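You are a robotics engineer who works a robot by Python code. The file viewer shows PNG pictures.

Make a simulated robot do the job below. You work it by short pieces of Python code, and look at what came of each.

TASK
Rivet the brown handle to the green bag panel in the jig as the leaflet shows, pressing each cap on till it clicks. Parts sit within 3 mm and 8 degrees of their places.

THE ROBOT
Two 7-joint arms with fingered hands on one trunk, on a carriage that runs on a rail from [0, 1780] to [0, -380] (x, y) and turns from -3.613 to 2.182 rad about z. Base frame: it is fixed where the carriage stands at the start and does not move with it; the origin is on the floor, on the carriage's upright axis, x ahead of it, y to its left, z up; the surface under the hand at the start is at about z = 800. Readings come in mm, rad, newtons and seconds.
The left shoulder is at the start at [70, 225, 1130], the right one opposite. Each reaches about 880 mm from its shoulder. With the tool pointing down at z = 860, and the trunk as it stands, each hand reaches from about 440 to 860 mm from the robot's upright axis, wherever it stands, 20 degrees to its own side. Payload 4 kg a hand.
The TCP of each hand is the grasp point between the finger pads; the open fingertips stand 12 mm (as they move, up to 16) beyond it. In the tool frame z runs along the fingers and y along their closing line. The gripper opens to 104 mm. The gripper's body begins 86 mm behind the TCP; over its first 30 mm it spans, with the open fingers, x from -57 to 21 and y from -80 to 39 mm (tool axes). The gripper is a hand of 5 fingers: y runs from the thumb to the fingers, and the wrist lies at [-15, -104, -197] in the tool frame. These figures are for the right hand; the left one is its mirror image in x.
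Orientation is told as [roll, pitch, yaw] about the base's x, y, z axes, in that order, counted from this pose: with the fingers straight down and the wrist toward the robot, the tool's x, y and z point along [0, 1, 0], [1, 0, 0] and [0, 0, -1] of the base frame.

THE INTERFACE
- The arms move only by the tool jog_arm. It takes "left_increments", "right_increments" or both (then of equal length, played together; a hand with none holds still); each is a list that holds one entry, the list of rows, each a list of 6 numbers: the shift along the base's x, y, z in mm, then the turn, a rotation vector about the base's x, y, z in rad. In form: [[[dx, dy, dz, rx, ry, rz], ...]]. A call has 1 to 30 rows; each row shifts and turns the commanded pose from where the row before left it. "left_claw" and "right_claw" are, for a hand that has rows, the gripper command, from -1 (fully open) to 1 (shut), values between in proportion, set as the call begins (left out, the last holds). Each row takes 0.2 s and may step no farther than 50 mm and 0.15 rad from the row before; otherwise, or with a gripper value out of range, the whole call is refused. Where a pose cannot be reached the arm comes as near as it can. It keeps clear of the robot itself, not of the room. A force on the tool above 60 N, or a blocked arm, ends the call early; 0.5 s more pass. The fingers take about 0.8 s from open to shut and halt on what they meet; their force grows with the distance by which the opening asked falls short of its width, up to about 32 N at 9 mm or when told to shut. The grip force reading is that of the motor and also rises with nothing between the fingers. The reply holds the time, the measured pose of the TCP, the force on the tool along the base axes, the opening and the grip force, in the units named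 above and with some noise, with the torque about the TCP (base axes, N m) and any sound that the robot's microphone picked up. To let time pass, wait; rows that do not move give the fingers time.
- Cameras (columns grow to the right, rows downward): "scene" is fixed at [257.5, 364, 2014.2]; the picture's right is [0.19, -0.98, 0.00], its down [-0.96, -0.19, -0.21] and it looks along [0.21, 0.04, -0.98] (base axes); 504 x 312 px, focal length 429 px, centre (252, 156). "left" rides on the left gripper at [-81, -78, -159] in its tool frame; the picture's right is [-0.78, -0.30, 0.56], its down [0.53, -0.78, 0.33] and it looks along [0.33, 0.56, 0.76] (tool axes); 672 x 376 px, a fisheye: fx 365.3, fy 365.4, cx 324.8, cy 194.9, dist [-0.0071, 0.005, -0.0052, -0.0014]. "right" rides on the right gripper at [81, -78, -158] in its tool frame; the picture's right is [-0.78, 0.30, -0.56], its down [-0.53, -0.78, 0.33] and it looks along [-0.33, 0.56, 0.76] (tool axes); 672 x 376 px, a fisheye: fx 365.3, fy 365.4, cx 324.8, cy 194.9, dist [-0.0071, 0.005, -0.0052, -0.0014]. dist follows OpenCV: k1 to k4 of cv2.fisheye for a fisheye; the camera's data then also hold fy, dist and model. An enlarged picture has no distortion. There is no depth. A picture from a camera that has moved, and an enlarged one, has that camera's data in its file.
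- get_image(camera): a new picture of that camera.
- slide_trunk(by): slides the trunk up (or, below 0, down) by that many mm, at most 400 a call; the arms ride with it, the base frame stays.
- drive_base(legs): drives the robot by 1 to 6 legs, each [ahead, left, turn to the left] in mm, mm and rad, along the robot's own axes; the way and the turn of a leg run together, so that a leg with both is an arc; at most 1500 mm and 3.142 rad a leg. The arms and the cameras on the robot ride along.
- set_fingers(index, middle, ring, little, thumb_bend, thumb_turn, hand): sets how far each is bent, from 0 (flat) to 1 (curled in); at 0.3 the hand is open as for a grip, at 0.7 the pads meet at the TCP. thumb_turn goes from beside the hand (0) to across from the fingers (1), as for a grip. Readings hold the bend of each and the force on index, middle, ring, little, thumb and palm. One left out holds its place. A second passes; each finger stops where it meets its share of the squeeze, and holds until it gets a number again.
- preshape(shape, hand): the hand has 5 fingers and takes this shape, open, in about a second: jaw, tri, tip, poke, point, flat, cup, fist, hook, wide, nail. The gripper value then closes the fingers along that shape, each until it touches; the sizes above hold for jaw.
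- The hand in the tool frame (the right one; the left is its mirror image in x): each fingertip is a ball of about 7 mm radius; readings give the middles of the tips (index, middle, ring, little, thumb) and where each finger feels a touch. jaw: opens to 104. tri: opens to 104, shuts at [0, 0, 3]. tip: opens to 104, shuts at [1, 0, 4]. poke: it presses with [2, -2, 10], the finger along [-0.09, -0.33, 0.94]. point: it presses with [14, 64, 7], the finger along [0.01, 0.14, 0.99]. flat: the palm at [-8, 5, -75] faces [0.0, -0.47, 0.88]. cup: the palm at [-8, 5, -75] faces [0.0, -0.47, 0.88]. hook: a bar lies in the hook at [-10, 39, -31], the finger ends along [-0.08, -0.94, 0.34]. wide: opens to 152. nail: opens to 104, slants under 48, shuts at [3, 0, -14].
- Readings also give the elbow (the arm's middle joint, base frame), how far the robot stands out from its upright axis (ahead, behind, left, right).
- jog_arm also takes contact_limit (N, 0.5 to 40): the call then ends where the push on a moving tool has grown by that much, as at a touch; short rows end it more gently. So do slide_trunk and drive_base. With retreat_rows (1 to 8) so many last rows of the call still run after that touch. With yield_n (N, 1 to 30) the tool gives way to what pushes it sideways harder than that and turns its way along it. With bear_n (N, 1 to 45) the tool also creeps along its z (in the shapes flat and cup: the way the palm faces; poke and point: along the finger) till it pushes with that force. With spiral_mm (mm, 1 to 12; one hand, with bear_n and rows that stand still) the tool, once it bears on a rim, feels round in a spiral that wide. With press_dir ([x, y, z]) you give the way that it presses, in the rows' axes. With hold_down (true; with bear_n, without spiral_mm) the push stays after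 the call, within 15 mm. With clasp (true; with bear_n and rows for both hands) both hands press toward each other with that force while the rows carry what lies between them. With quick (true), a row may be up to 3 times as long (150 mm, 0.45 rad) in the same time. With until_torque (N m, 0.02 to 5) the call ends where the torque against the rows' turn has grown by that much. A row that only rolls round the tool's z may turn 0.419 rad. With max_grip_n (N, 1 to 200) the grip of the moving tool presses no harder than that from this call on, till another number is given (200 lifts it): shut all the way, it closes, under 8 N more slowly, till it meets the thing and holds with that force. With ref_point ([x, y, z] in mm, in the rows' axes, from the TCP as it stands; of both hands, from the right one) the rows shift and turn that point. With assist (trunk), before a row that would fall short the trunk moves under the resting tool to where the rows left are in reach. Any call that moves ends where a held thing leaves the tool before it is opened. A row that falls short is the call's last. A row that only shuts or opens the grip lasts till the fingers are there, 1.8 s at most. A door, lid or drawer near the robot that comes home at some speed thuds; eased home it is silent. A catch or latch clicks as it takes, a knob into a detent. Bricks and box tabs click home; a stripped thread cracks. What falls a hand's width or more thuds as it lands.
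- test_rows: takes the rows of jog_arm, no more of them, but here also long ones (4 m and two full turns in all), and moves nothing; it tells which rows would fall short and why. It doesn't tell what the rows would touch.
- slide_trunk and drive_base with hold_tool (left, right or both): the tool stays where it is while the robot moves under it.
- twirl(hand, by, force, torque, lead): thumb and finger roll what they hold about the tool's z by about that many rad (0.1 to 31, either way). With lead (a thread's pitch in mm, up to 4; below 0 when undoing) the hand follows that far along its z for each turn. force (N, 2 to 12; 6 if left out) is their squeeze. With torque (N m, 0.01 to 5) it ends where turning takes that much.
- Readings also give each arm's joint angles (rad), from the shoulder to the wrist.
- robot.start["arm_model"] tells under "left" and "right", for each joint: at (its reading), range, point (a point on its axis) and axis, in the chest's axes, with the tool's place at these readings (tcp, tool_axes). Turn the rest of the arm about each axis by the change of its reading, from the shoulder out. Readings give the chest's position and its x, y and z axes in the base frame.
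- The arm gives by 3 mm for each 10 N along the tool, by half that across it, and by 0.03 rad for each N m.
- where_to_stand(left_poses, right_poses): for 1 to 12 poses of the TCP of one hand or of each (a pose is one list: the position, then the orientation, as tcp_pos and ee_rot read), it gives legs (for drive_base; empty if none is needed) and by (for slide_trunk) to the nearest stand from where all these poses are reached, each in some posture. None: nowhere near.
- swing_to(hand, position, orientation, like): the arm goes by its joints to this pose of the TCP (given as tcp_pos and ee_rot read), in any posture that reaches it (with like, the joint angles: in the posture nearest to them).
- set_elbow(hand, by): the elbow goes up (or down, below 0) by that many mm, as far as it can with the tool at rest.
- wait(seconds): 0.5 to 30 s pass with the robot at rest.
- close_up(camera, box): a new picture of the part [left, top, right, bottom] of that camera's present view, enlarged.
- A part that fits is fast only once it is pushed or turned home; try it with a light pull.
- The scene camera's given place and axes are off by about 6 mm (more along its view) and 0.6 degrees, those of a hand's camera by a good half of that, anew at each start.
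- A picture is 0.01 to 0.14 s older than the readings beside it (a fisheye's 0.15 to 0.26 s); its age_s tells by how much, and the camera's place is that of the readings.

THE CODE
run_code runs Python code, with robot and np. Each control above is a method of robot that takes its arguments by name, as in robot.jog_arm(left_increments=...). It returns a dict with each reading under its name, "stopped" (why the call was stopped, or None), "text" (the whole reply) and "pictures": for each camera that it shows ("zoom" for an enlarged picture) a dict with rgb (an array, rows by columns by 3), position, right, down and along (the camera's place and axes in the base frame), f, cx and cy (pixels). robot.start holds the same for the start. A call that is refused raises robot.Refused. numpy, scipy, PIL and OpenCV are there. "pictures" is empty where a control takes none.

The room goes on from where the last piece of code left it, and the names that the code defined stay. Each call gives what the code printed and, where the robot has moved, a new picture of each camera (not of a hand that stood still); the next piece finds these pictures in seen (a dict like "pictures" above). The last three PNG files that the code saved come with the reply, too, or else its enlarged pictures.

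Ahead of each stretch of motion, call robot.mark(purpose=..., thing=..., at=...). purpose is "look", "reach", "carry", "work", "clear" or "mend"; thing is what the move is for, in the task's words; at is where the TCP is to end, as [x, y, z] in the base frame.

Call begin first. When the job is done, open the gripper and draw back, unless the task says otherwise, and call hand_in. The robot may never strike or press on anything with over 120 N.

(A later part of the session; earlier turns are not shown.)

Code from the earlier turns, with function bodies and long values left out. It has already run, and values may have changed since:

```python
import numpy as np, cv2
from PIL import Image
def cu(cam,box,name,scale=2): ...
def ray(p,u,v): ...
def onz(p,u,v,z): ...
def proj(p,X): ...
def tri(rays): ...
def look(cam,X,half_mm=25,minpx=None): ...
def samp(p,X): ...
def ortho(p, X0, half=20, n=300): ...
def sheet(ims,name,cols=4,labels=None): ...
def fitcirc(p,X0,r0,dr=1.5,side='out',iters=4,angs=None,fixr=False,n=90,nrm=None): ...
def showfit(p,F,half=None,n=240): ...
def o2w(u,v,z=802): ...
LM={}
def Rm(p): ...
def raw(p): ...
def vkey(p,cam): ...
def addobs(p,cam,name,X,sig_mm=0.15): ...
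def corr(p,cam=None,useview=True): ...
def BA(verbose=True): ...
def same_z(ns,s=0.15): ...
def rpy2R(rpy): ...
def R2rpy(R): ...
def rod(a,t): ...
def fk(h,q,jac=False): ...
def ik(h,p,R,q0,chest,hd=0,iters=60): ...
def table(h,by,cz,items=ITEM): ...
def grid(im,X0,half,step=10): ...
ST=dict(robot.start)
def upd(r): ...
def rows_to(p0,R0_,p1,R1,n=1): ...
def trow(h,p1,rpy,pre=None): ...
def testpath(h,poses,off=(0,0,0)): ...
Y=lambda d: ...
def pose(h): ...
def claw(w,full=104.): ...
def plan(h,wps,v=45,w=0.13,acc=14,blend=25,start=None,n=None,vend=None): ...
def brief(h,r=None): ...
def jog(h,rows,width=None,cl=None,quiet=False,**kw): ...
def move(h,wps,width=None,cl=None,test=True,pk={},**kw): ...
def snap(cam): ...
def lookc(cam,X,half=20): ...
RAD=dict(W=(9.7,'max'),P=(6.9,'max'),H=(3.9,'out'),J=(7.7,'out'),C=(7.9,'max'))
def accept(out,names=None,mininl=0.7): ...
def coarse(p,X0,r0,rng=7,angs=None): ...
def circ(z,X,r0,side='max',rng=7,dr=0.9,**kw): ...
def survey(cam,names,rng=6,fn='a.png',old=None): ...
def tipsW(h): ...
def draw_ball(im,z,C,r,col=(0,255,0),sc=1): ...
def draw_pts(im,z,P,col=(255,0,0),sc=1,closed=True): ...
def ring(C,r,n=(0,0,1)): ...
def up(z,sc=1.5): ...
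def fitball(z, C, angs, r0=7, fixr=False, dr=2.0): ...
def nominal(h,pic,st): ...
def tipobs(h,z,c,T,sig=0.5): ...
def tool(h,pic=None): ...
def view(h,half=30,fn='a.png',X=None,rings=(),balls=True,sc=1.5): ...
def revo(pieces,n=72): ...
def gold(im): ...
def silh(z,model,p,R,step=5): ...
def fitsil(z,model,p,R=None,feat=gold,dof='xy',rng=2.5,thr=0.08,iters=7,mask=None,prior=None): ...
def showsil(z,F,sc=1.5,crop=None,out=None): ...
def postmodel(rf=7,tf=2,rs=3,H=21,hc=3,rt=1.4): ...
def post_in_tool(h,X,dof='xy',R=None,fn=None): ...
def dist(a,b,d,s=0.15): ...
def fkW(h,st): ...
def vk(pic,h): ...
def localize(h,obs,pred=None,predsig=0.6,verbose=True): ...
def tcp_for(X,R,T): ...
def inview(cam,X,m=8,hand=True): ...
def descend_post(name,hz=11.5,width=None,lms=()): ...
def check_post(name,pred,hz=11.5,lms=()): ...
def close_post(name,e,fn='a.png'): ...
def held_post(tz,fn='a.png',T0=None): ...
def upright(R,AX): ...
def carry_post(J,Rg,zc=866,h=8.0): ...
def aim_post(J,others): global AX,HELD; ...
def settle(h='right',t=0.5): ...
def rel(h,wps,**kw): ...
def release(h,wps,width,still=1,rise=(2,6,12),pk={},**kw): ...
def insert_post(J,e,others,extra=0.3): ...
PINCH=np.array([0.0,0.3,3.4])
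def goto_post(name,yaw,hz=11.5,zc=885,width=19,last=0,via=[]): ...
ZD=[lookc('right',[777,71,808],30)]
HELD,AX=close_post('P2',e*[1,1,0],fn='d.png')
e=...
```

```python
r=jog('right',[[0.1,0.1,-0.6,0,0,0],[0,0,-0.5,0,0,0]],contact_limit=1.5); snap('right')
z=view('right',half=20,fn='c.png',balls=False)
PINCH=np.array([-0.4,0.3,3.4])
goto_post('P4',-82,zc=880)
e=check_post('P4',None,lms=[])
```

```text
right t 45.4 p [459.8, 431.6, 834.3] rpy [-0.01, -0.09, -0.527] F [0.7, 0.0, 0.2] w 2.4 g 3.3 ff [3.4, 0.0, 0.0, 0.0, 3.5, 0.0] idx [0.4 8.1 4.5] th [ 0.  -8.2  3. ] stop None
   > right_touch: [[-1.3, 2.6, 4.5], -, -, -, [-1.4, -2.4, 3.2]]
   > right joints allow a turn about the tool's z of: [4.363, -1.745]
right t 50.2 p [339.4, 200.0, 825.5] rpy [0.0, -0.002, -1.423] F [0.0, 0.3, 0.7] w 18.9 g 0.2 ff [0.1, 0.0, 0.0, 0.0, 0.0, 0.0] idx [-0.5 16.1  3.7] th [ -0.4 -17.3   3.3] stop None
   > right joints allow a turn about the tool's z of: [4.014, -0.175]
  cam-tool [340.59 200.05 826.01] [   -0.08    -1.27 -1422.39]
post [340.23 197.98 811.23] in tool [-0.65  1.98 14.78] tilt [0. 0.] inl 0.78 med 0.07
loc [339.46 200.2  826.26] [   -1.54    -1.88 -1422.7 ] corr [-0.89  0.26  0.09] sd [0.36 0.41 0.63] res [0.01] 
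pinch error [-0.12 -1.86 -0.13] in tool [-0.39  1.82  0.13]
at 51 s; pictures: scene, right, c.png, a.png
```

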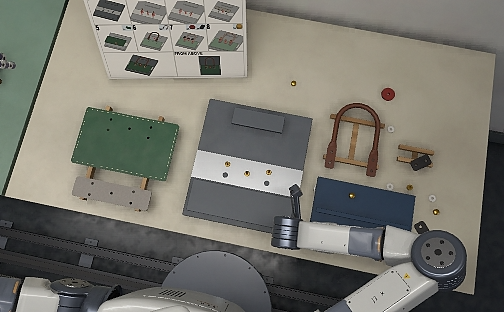

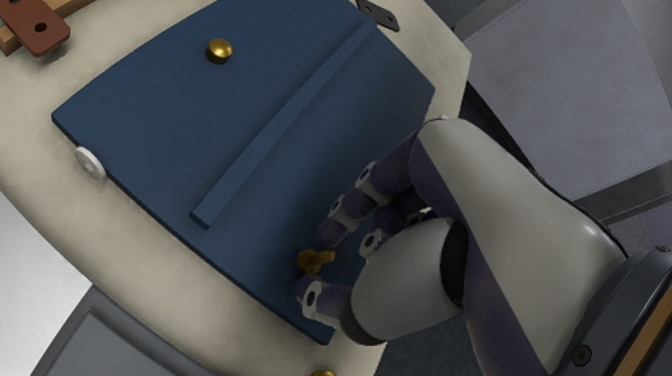

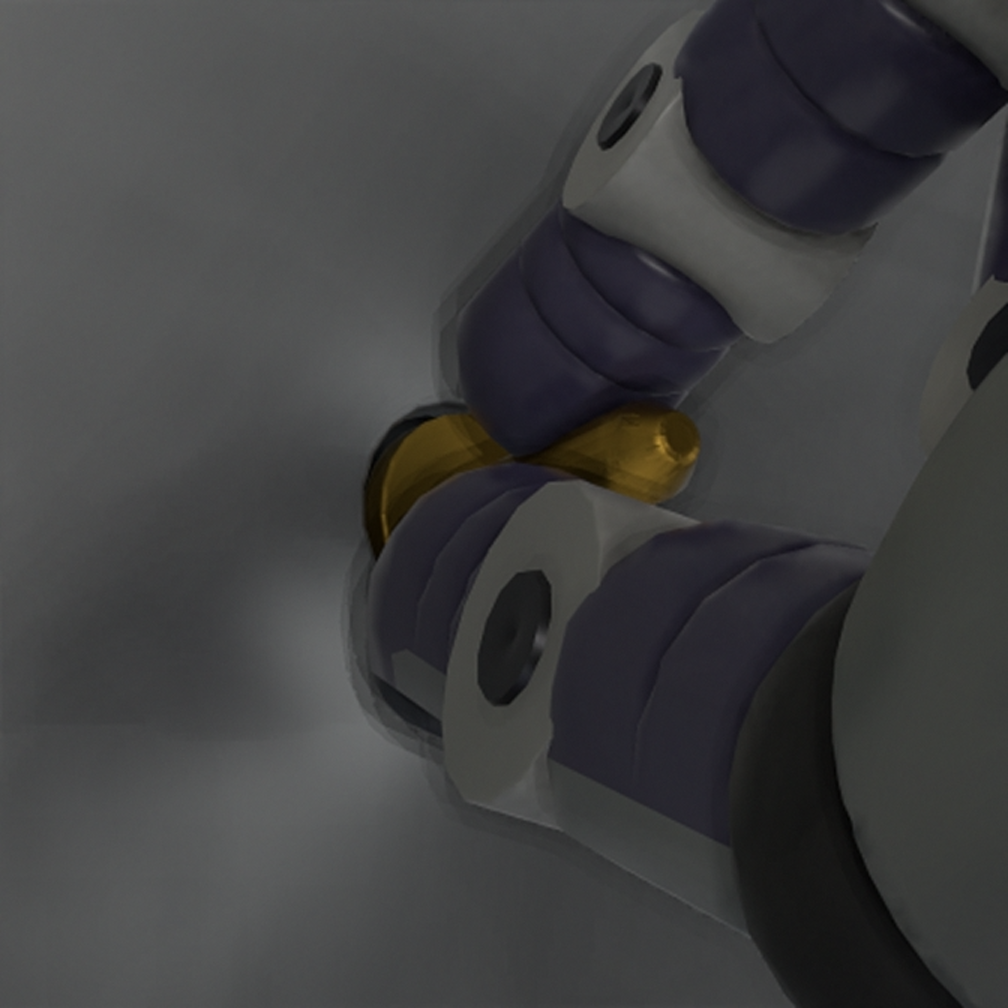

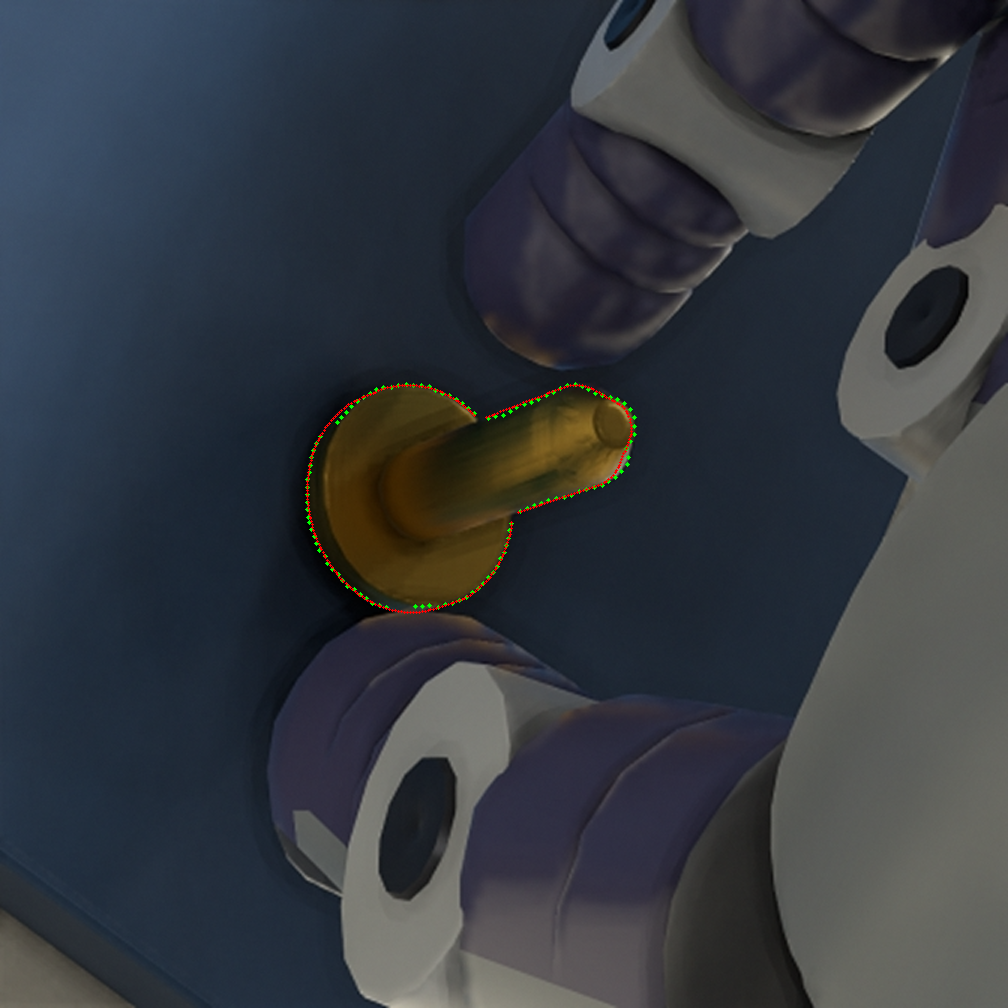

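```python
ZW5=[lookc('right',[456,238,811],20)]; ZC2=[lookc('right',[459,130,816],20)]
Image.fromarray(up(ZW5[0])).save('c.png')
snap('scene'); zs=lookc('scene',[460,430,822],45); Image.fromarray(up(zs,2.5)).save('b.png')
p,R=tool('right')
r=jog('right',[list(e*[1,1,0])+[0,0,0]],quiet=True)
r=jog('right',[[0]*6]*3,cl=1,max_grip_n=6); snap('right')
HELD,AX=held_post(p[2]-LM['P4'][2],'a.png')
```

```text
right t 53.2 p [340.1, 197.3, 827.1] rpy [0.0, -0.002, -1.423] F [0.7, 0.5, 1.1] w 0.0 g 2.9 ff [2.9, 0.1, 0.0, 0.0, 2.9, 0.0] idx [2.  5.  5.9] th [-0.5 -9.8  3.5] stop None
   > left_mean force: [0.05, 0.01, 0.02]
   > right_mean force: [-0.01, -0.08, 0.2]
   > right_touch: [[-1.0, 1.0, 4.1], -, -, -, [-0.4, -4.5, 3.0]]
   > right joints allow a turn about the tool's z of: [4.014, -0.175]
held [-3.18 -1.68 15.03] tilt [ 0.86 -1.07] axis in tool [  0.63   1.25 -57.28] inl 0.39
at 53 s; pictures: scene, right, c.png, b.png, a.png
```

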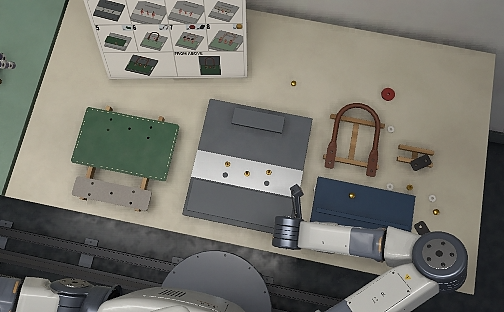

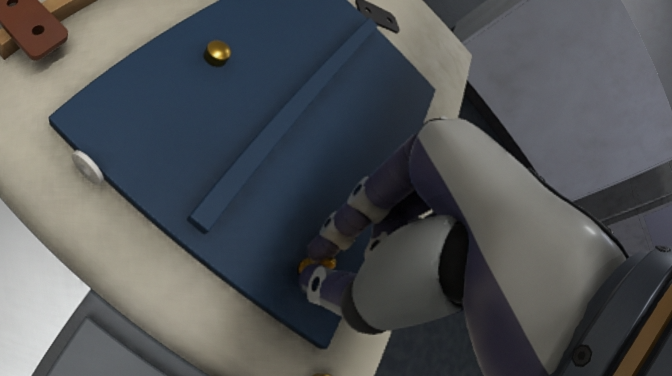

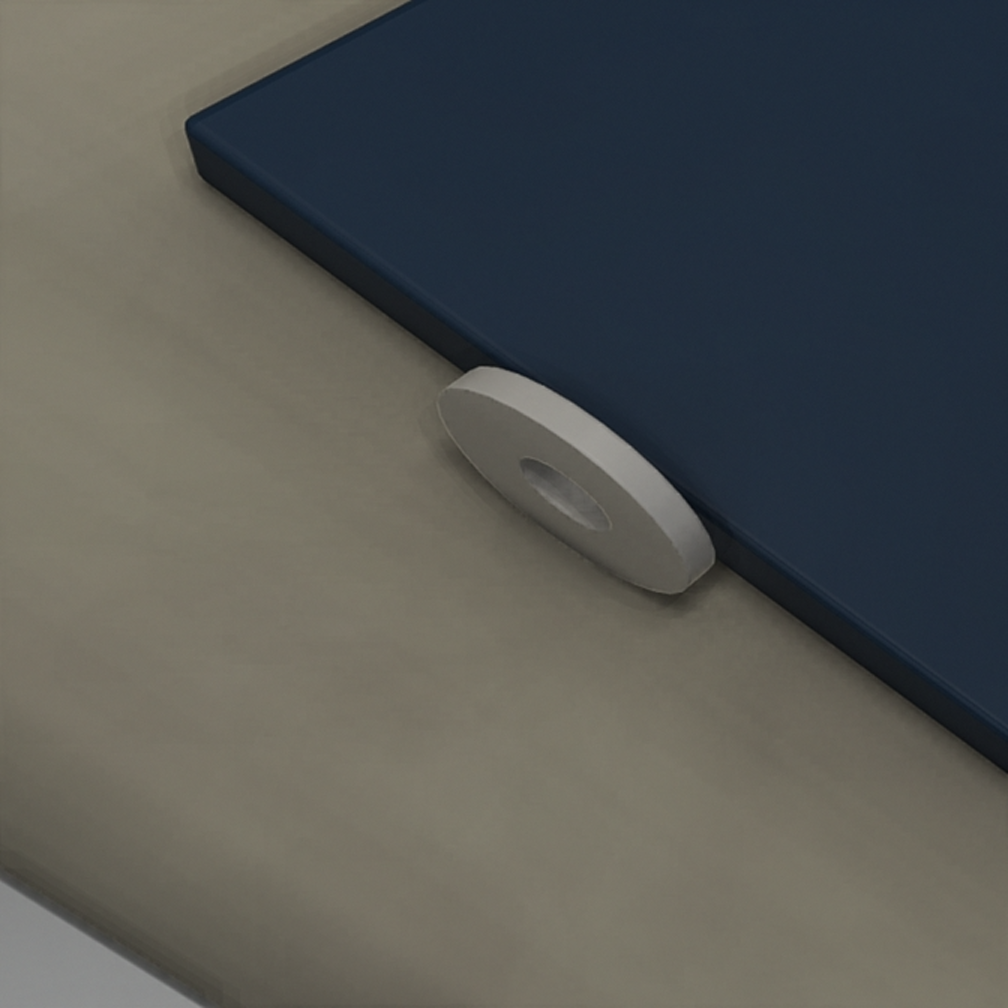

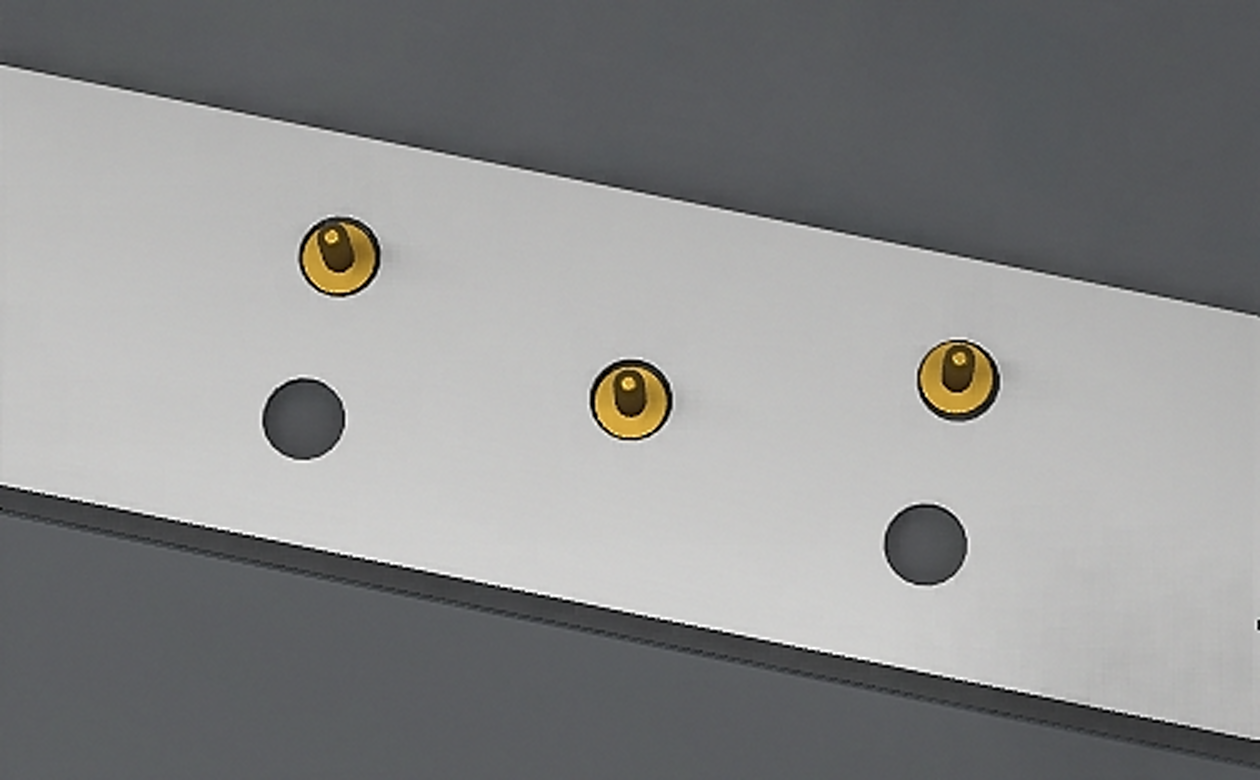

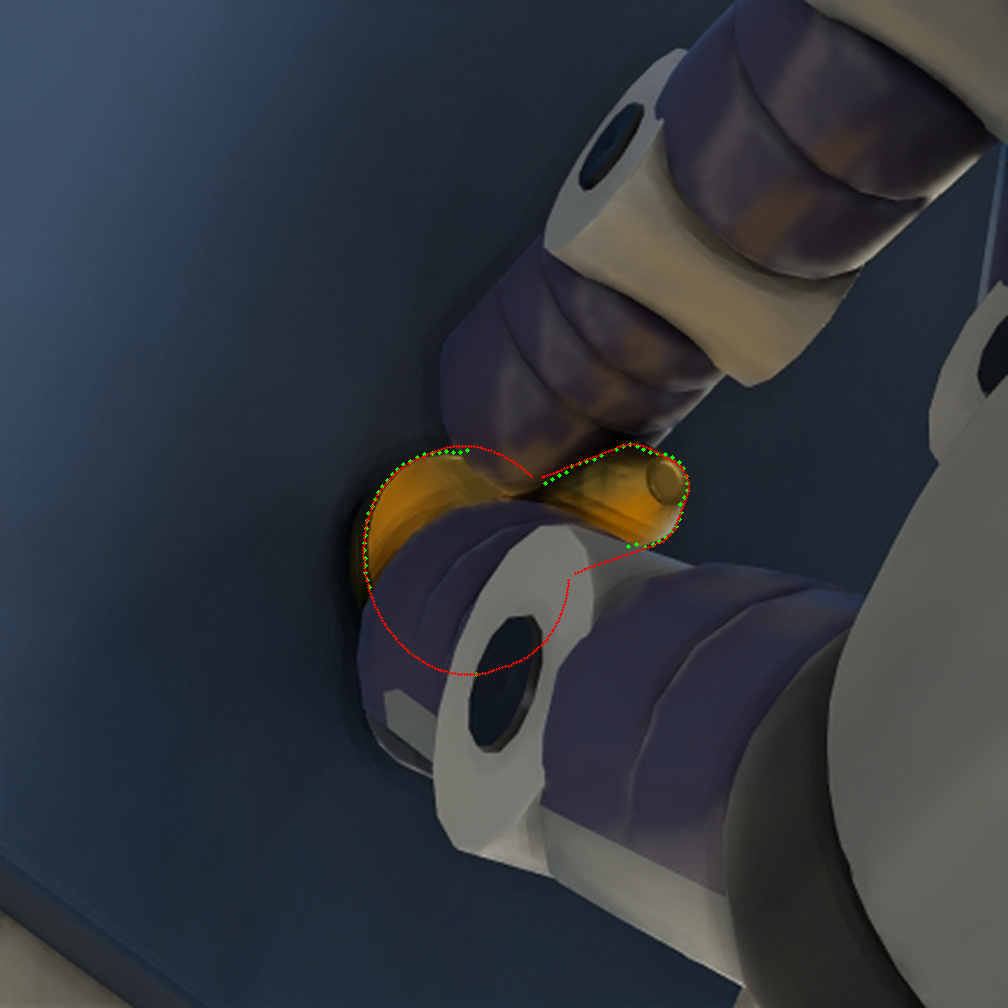

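```python
LM['Q1']=LM['J1'].copy()
r=carry_post('J5',upright(Y(-82),AX),zc=858)
RAD['J']=(7.7,'max')
e=aim_post('J5',['J2'])
```

```text
right t 55.3 p [408.3, 305.8, 857.6] rpy [0.009, -0.015, -1.437] F [0.5, -0.8, 0.7] w 0.0 g 5.9 ff [0.0, 0.1, 0.0, 0.0, 0.0, 0.0] idx [2.3 2.3 4. ] th [ 0.6 -7.9  3. ] stop stopped in row 9 (right hand): the held thing left the tool; the commanded pose is now the measured one
   > right joints allow a turn about the tool's z of: [3.665, -2.269]
   > stopped in row 9 (right hand): the held thing left the tool; the commanded pose is now the measured one
  cam-tool [407.51 308.53 857.03] [    7.28   -16.6  -1434.26]
held [-3.18 -4.02 15.03] tilt [10.77  2.67] axis in tool [ 11.44  -0.24 -56.15] inl 0.23
arc [0.52 0.93 0.  ] 1.0
loc [407.01 307.63 857.04] [    7.09   -16.46 -1434.56] corr [-0.44 -0.94  0.  ] sd [0.29 0.28 0.74] res [0.03] 
to go [ 39.95  59.98 -21.29]
at 56 s; pictures: scene, right, a.png, b.png
```

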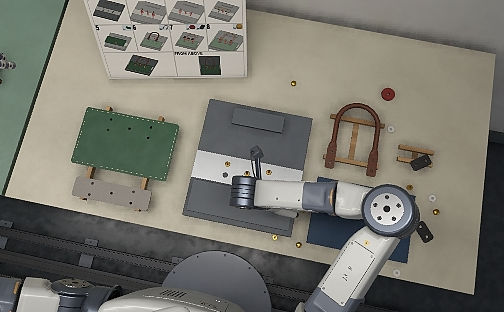

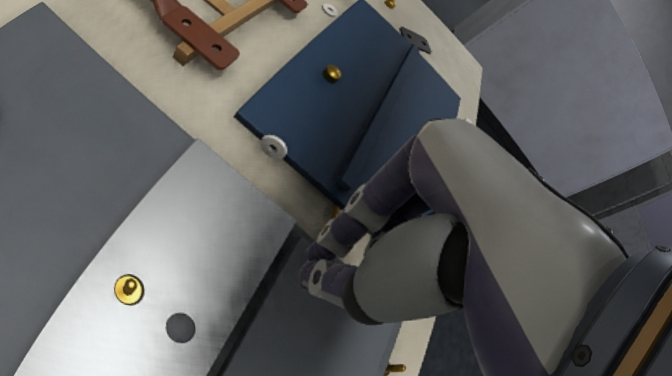

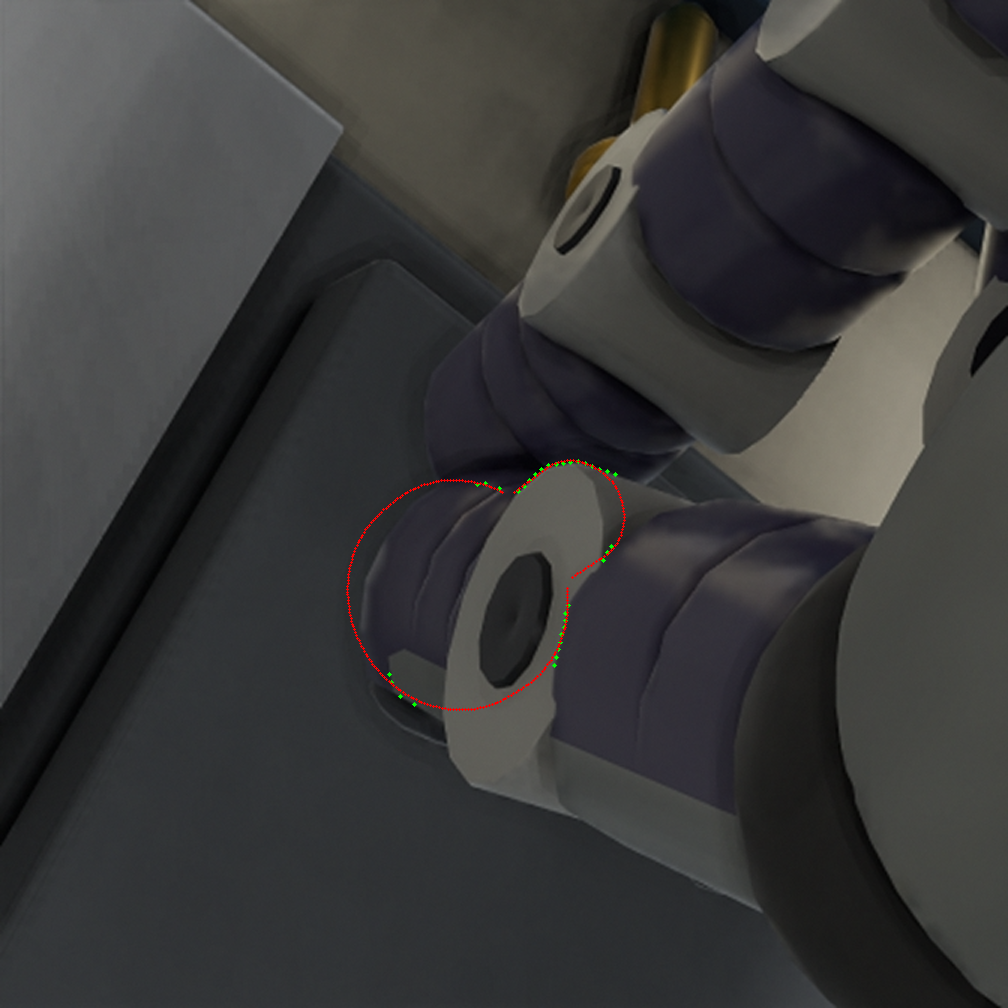

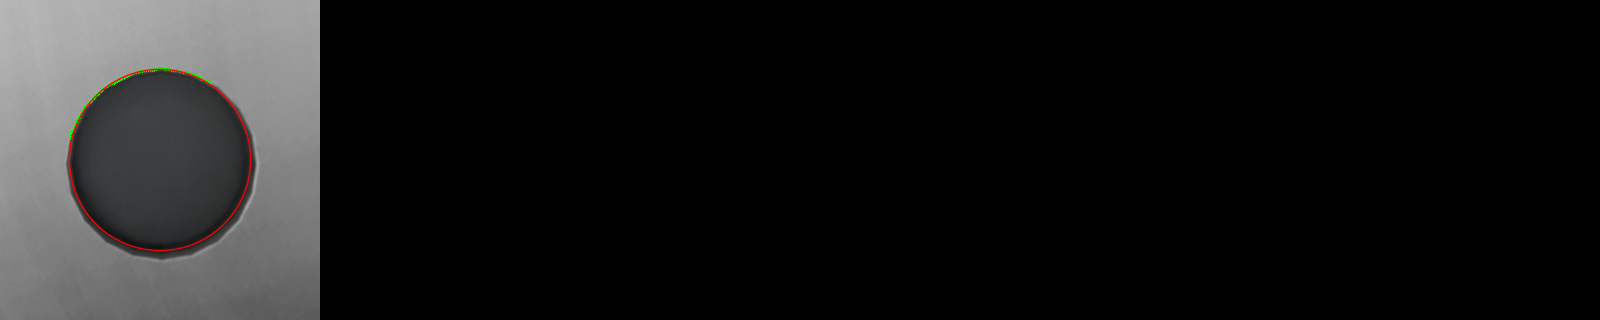

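```python
PINCH=np.array([0.9,0.0,3.5])
Rg=Y(-88); g=tcp_for(LM['P5']+[0,0,12.5],Rg,PINCH); print(LM['P5'],g)
robot.mark(purpose='reach',thing='rivet post',at=[float(x) for x in g])
p,R=tool('right')
r=rel('right',[(np.r_[g[:2],862],Rg),(g+[-0.5,0,16],Rg)],width=17,pk=dict(v=35,acc=10))
z,F,T=post_in_tool('right',LM['P5'],fn='a.png')
snap('scene'); zs=lookc('scene',[380,250,805],45); Image.fromarray(up(zs,2.5)).save('b.png')
zf=lookc('right',[378,248,805],30); Image.fromarray(up(zf)).save('c.png')
```

```text
[300.78 319.13 803.44] [299.88 319.09 819.44]
right t 57.8 p [298.8, 318.2, 834.6] rpy [0.002, -0.002, -1.534] F [0.1, -0.1, 0.0] w 15.3 g 0.0 ff [0.0, 0.0, 0.0, 0.0, 0.1, 0.0] idx [ 0.6 15.3  4.3] th [  0.5 -16.    3. ] stop None
   > right joints allow a turn about the tool's z of: [3.316, -0.349]
  cam-tool [300.13 318.64 835.42] [    3.08     0.42 -1532.62]
post [301.26 318.16 803.44] in tool [ 1.01  0.54 31.98] tilt [0. 0.] inl 0.55 med 0.06
at 58 s; pictures: scene, right, a.png, b.png, c.png
```

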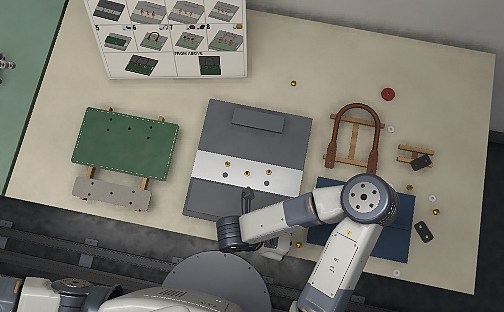

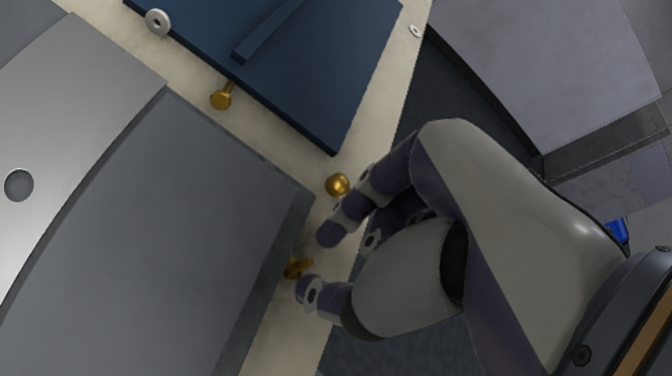

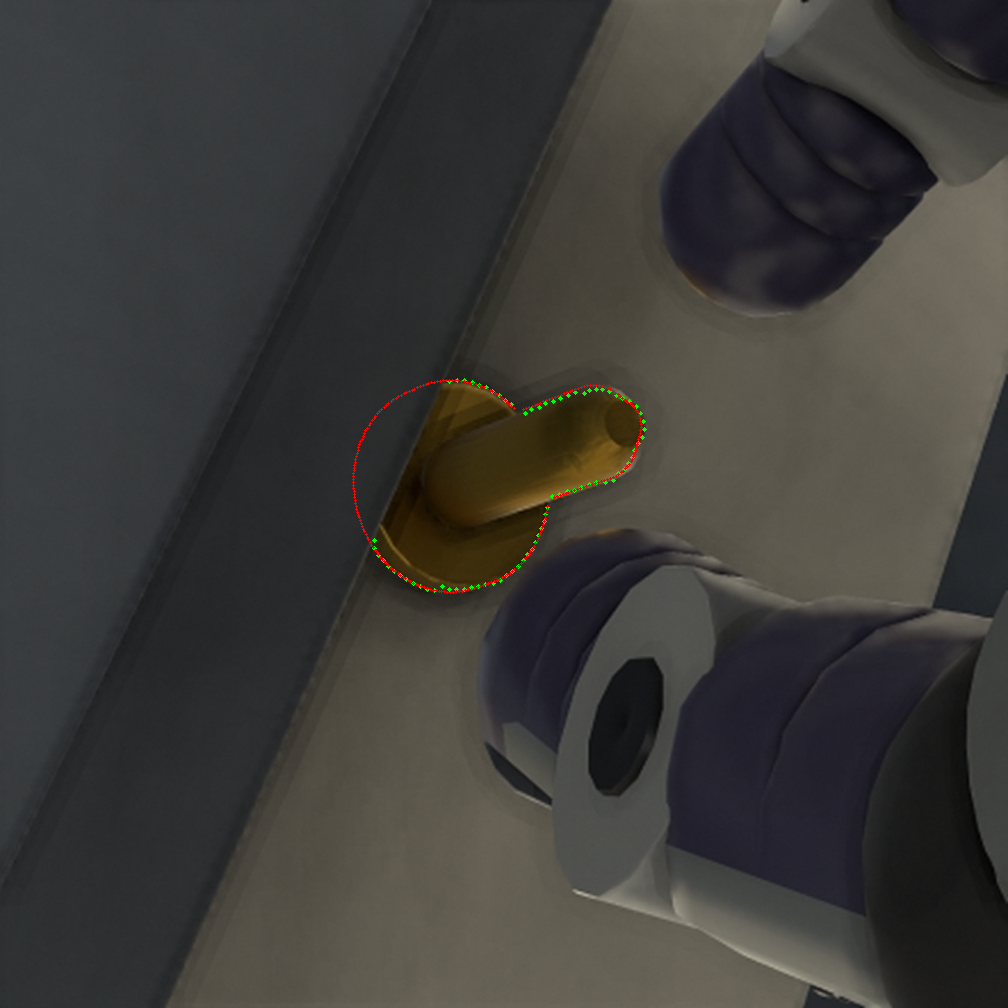

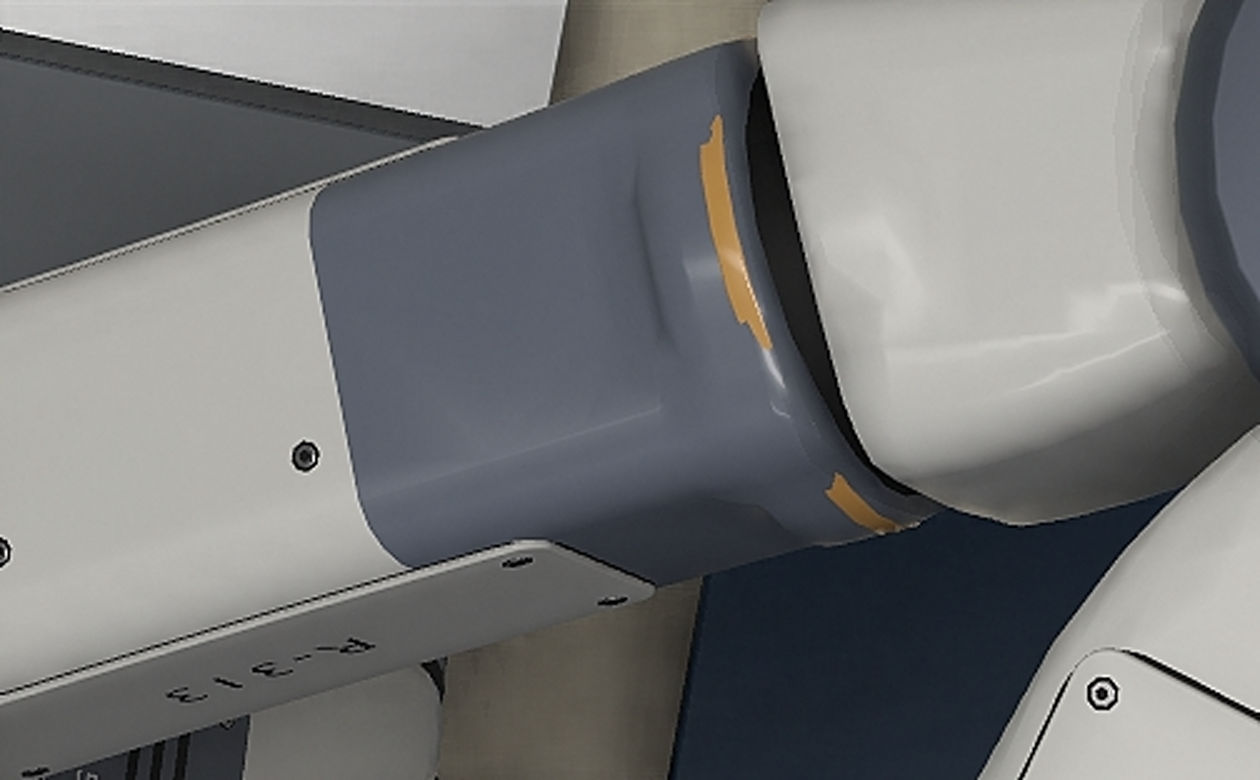

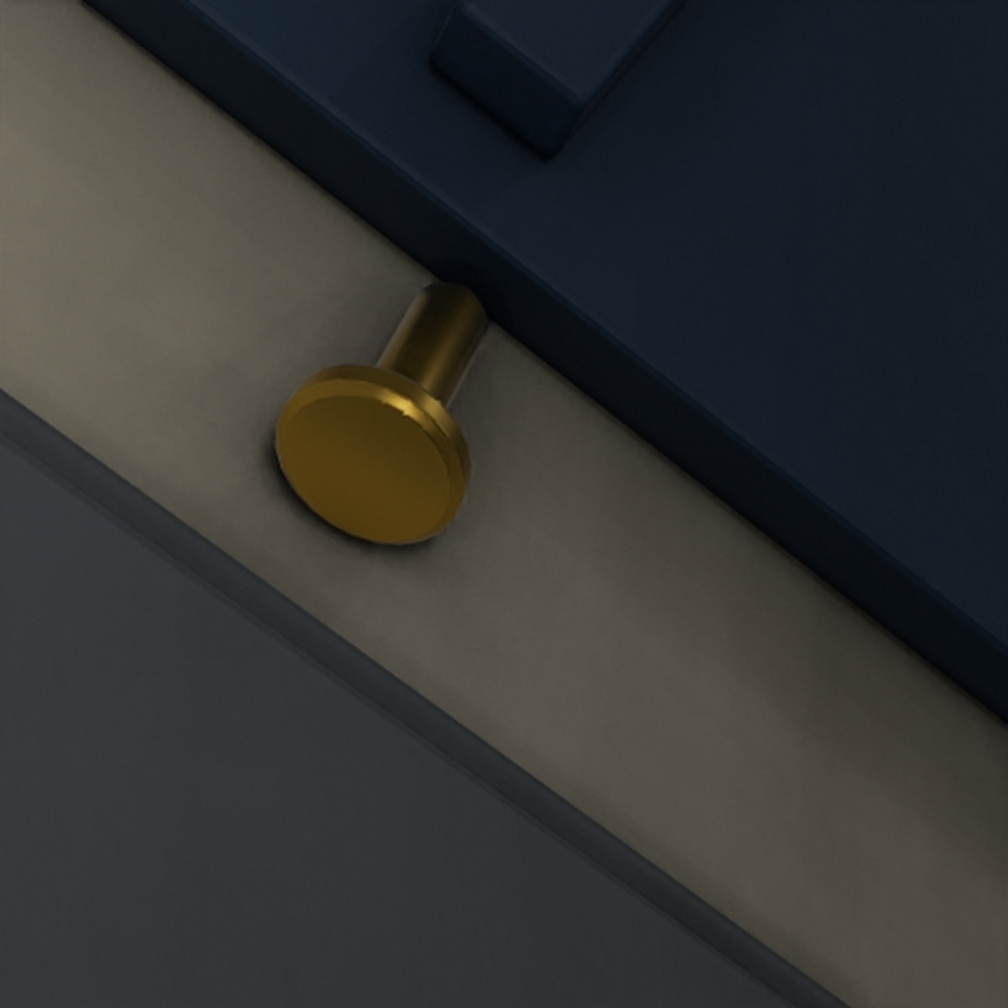

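```python
o=survey('right',['J5','W4'],fn='b.png')
accept(o,list(o)); addobs(z,'right','P5',F['p'],0.1)
_=BA(['P5','J5','W4'])
ZF=[corr(zf)]; ZC3=[lookc('right',[293,252,808],20)]
p,R=tool('right'); print(p,'post in tool',(LM['P5']-p)@R)
z=corr(z); print('jig edge',onz(z,380/1.5,530/1.5,818.6),onz(z,600/1.5,12/1.5,818.6))
```

```text
J5 [444.28 370.47 820.64] d [ 0.88 -0.46] r 7.9 inl 0.81
W4 [275.37 -28.02 803.02] d [ 0.7  -2.22] r 9.91 inl 0.89
cost 27.7 n 91 rms 0.04 worst [('right', 'P3', np.float64(0.2)), ('right', 'P3', np.float64(0.18)), ('right', 'J4', np.float64(0.17)), ('right', 'P2', np.float64(0.17))]
scene [ 0.2   0.24 -5.79] [  4.07 -10.44  -5.7 ] sd [1.85 2.91 1.31] [2.42 1.39 1.64]
left [-3.32 -1.58 -1.19] [ 5.54  1.09 -1.43] sd [1.49 1.28 1.37] [2.3  2.31 1.99]
right [-1.69  2.59  7.25] [ 1.04 -0.17  0.1 ] sd [0.47 0.49 1.18] [1.63 1.73 1.8 ]
J5 [443.48 370.73 820.45] +- [0.63 0.7  1.17] 4
P5 [300.87 318.9  803.48] +- [0.62 0.78 1.15] 3
W4 [274.77 -25.95 802.99] +- [0.66 0.9  1.19] 2
[299.58 319.14 834.95] post in tool [ 1.19  0.31 31.47]
jig edge [310.57 330.8  818.6 ] [311.21 291.16 818.6 ]
at 58 s; pictures: b.png
```

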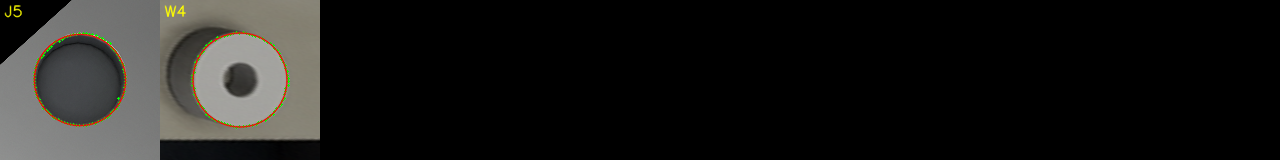

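```python
p,R=tool('right'); g=tcp_for(LM['P5']+[0,0,12.5],R,PINCH); d=g-p
r=jog('right',[list(d*f)+[0,0,0] for f in(0.25,0.3,0.27,0.18)],contact_limit=4); settle()
e=check_post('P5',g,hz=12.5,lms=['J5'])
```

```text
right t 59.4 p [300.5, 318.3, 819.0] rpy [0.002, 0.0, -1.534] F [-0.3, -1.2, 0.7] w 15.3 g 0.0 ff [0.1, 0.0, 0.1, 0.0, 0.0, 0.0] idx [ 0.6 15.3  4.3] th [  0.5 -16.    3. ] stop None
   > right joints allow a turn about the tool's z of: [3.316, -0.524]
post [301.39 318.77 803.48] in tool [ 0.22  0.66 16.81] tilt [0. 0.] inl 0.38 med 0.08
J5 [444.75 371.04 820.45] d [1.28 0.31] r 7.95 inl 0.84
loc [300.18 319.13 819.42] [    2.88     0.11 -1534.07] corr [-0.9  -0.37 -0.84] sd [0.27 0.24 0.24] res [0.01, 0.04] vs pred [ 0.22  0.27 -0.06]
pinch error [-0.22 -0.27  0.06] in tool [-0.23  0.26 -0.06]
at 60 s; pictures: scene, right, a.png, b.png
```

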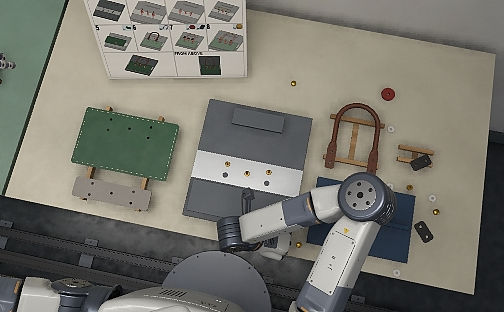

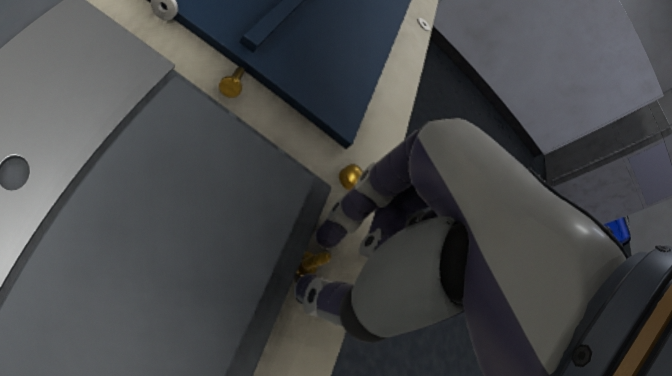

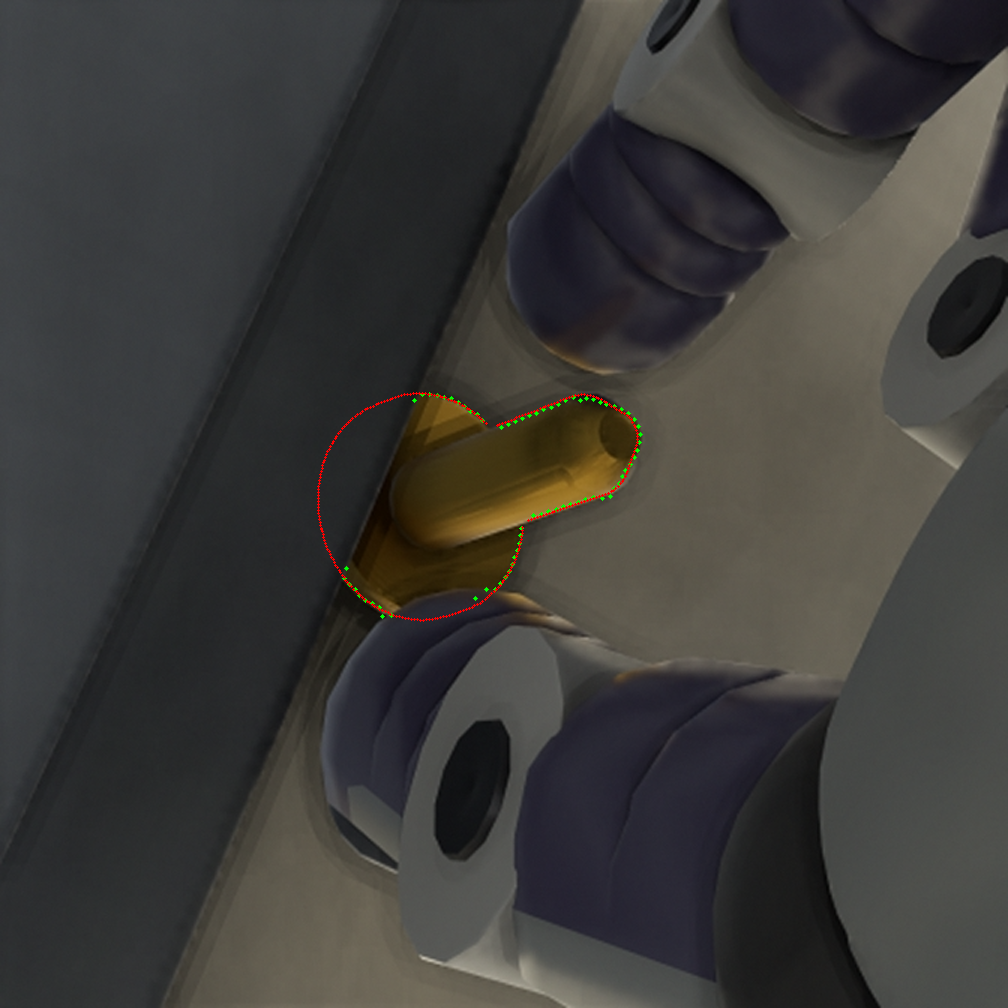

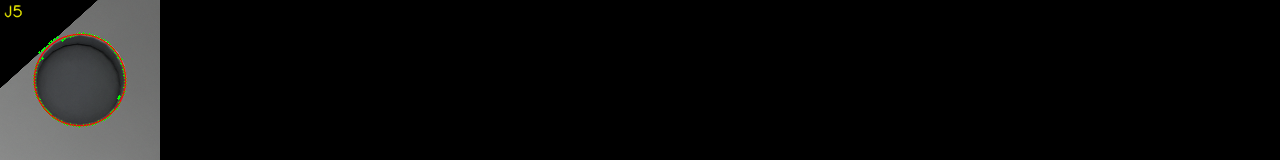

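```python
p,R=tool('right')
r=jog('right',[[0]*6]*4,cl=1,max_grip_n=6); snap('right')
HELD,AX=held_post(p[2]-LM['P5'][2],'a.png')
```

```text
right t 61.9 p [300.4, 318.4, 819.4] rpy [0.004, 0.0, -1.534] F [0.1, 0.3, -0.1] w 0.0 g 2.7 ff [4.2, 0.0, 0.0, 0.0, 4.3, 0.1] idx [1.4 8.4 4.9] th [ 0.5 -9.2  2.9] stop None
   > left_mean force: [0.33, 0.26, 0.02]
   > right_mean force: [0.02, -0.09, 0.22]
   > right_touch: [[0.7, 2.4, 4.5], -, -, -, [0.2, -3.2, 3.9]]
   > right joints allow a turn about the tool's z of: [3.316, -0.524]
held [ 0.54 -0.98 15.94] tilt [ 0.8  -3.79] axis in tool [  0.8    3.81 -57.17] inl 0.3
at 62 s; pictures: scene, right, a.png
```

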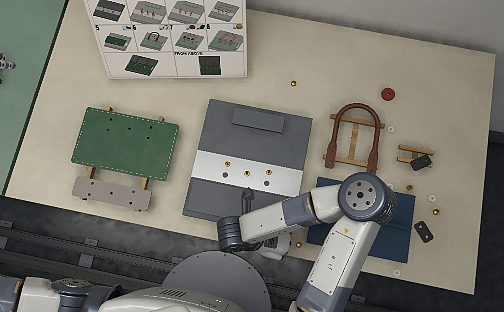

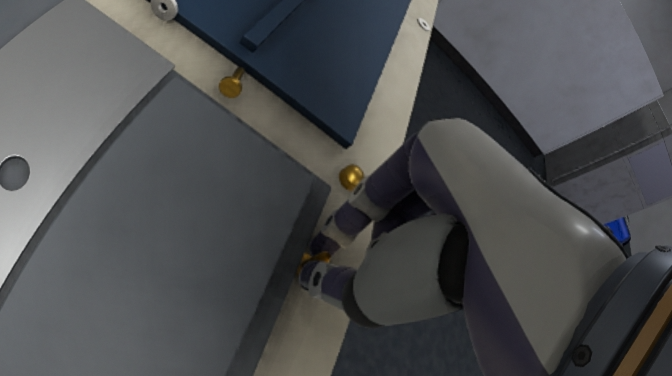

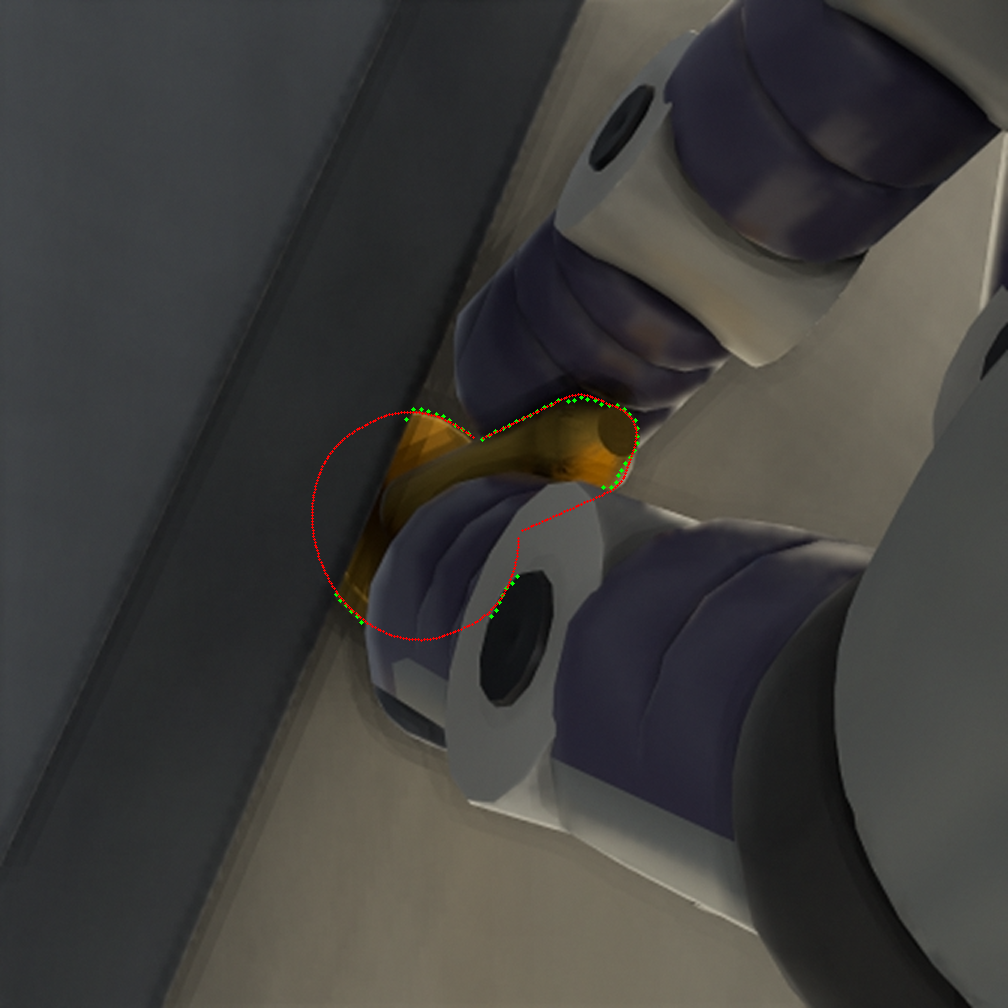

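```python
r=carry_post('J2',upright(Y(-85),AX),zc=868)
if ST['stopped'] is None:
    RAD['J']=(7.7,'max')
    e=aim_post('J2',['J5'])
```

```text
right t 64.8 p [442.5, 491.0, 844.2] rpy [0.011, -0.064, -1.488] F [0.0, -0.9, 0.4] w 0.0 g 2.6 ff [4.2, 0.0, 0.1, 0.0, 4.3, 0.1] idx [1.4 8.4 4.9] th [ 0.5 -9.2  2.9] stop None
   > right_touch: [[2.3, 3.0, 4.2], -, -, -, [1.6, -2.7, 3.5]]
   > right joints allow a turn about the tool's z of: [3.316, -2.793]
  cam-tool [441.5  490.34 843.73] [   12.54   -62.85 -1484.33]
held [ 1.58 -1.15 15.94] tilt [-0.81  0.35] axis in tool [ -0.06   3.18 -57.21] inl 0.54
arc [-0.16  0.32  0.  ] 1.0
J5 [443.24 371.48 820.45] d [-0.24  0.75] r 7.69 inl 0.79
loc [441.95 490.39 844.32] [   11.59   -63.58 -1484.76] corr [0.64 0.14 0.46] sd [0.32 0.31 0.46] res [0.05, 0.12] 
to go [-0.35 -0.01 -7.86]
at 65 s; pictures: scene, right, a.png, b.png
```

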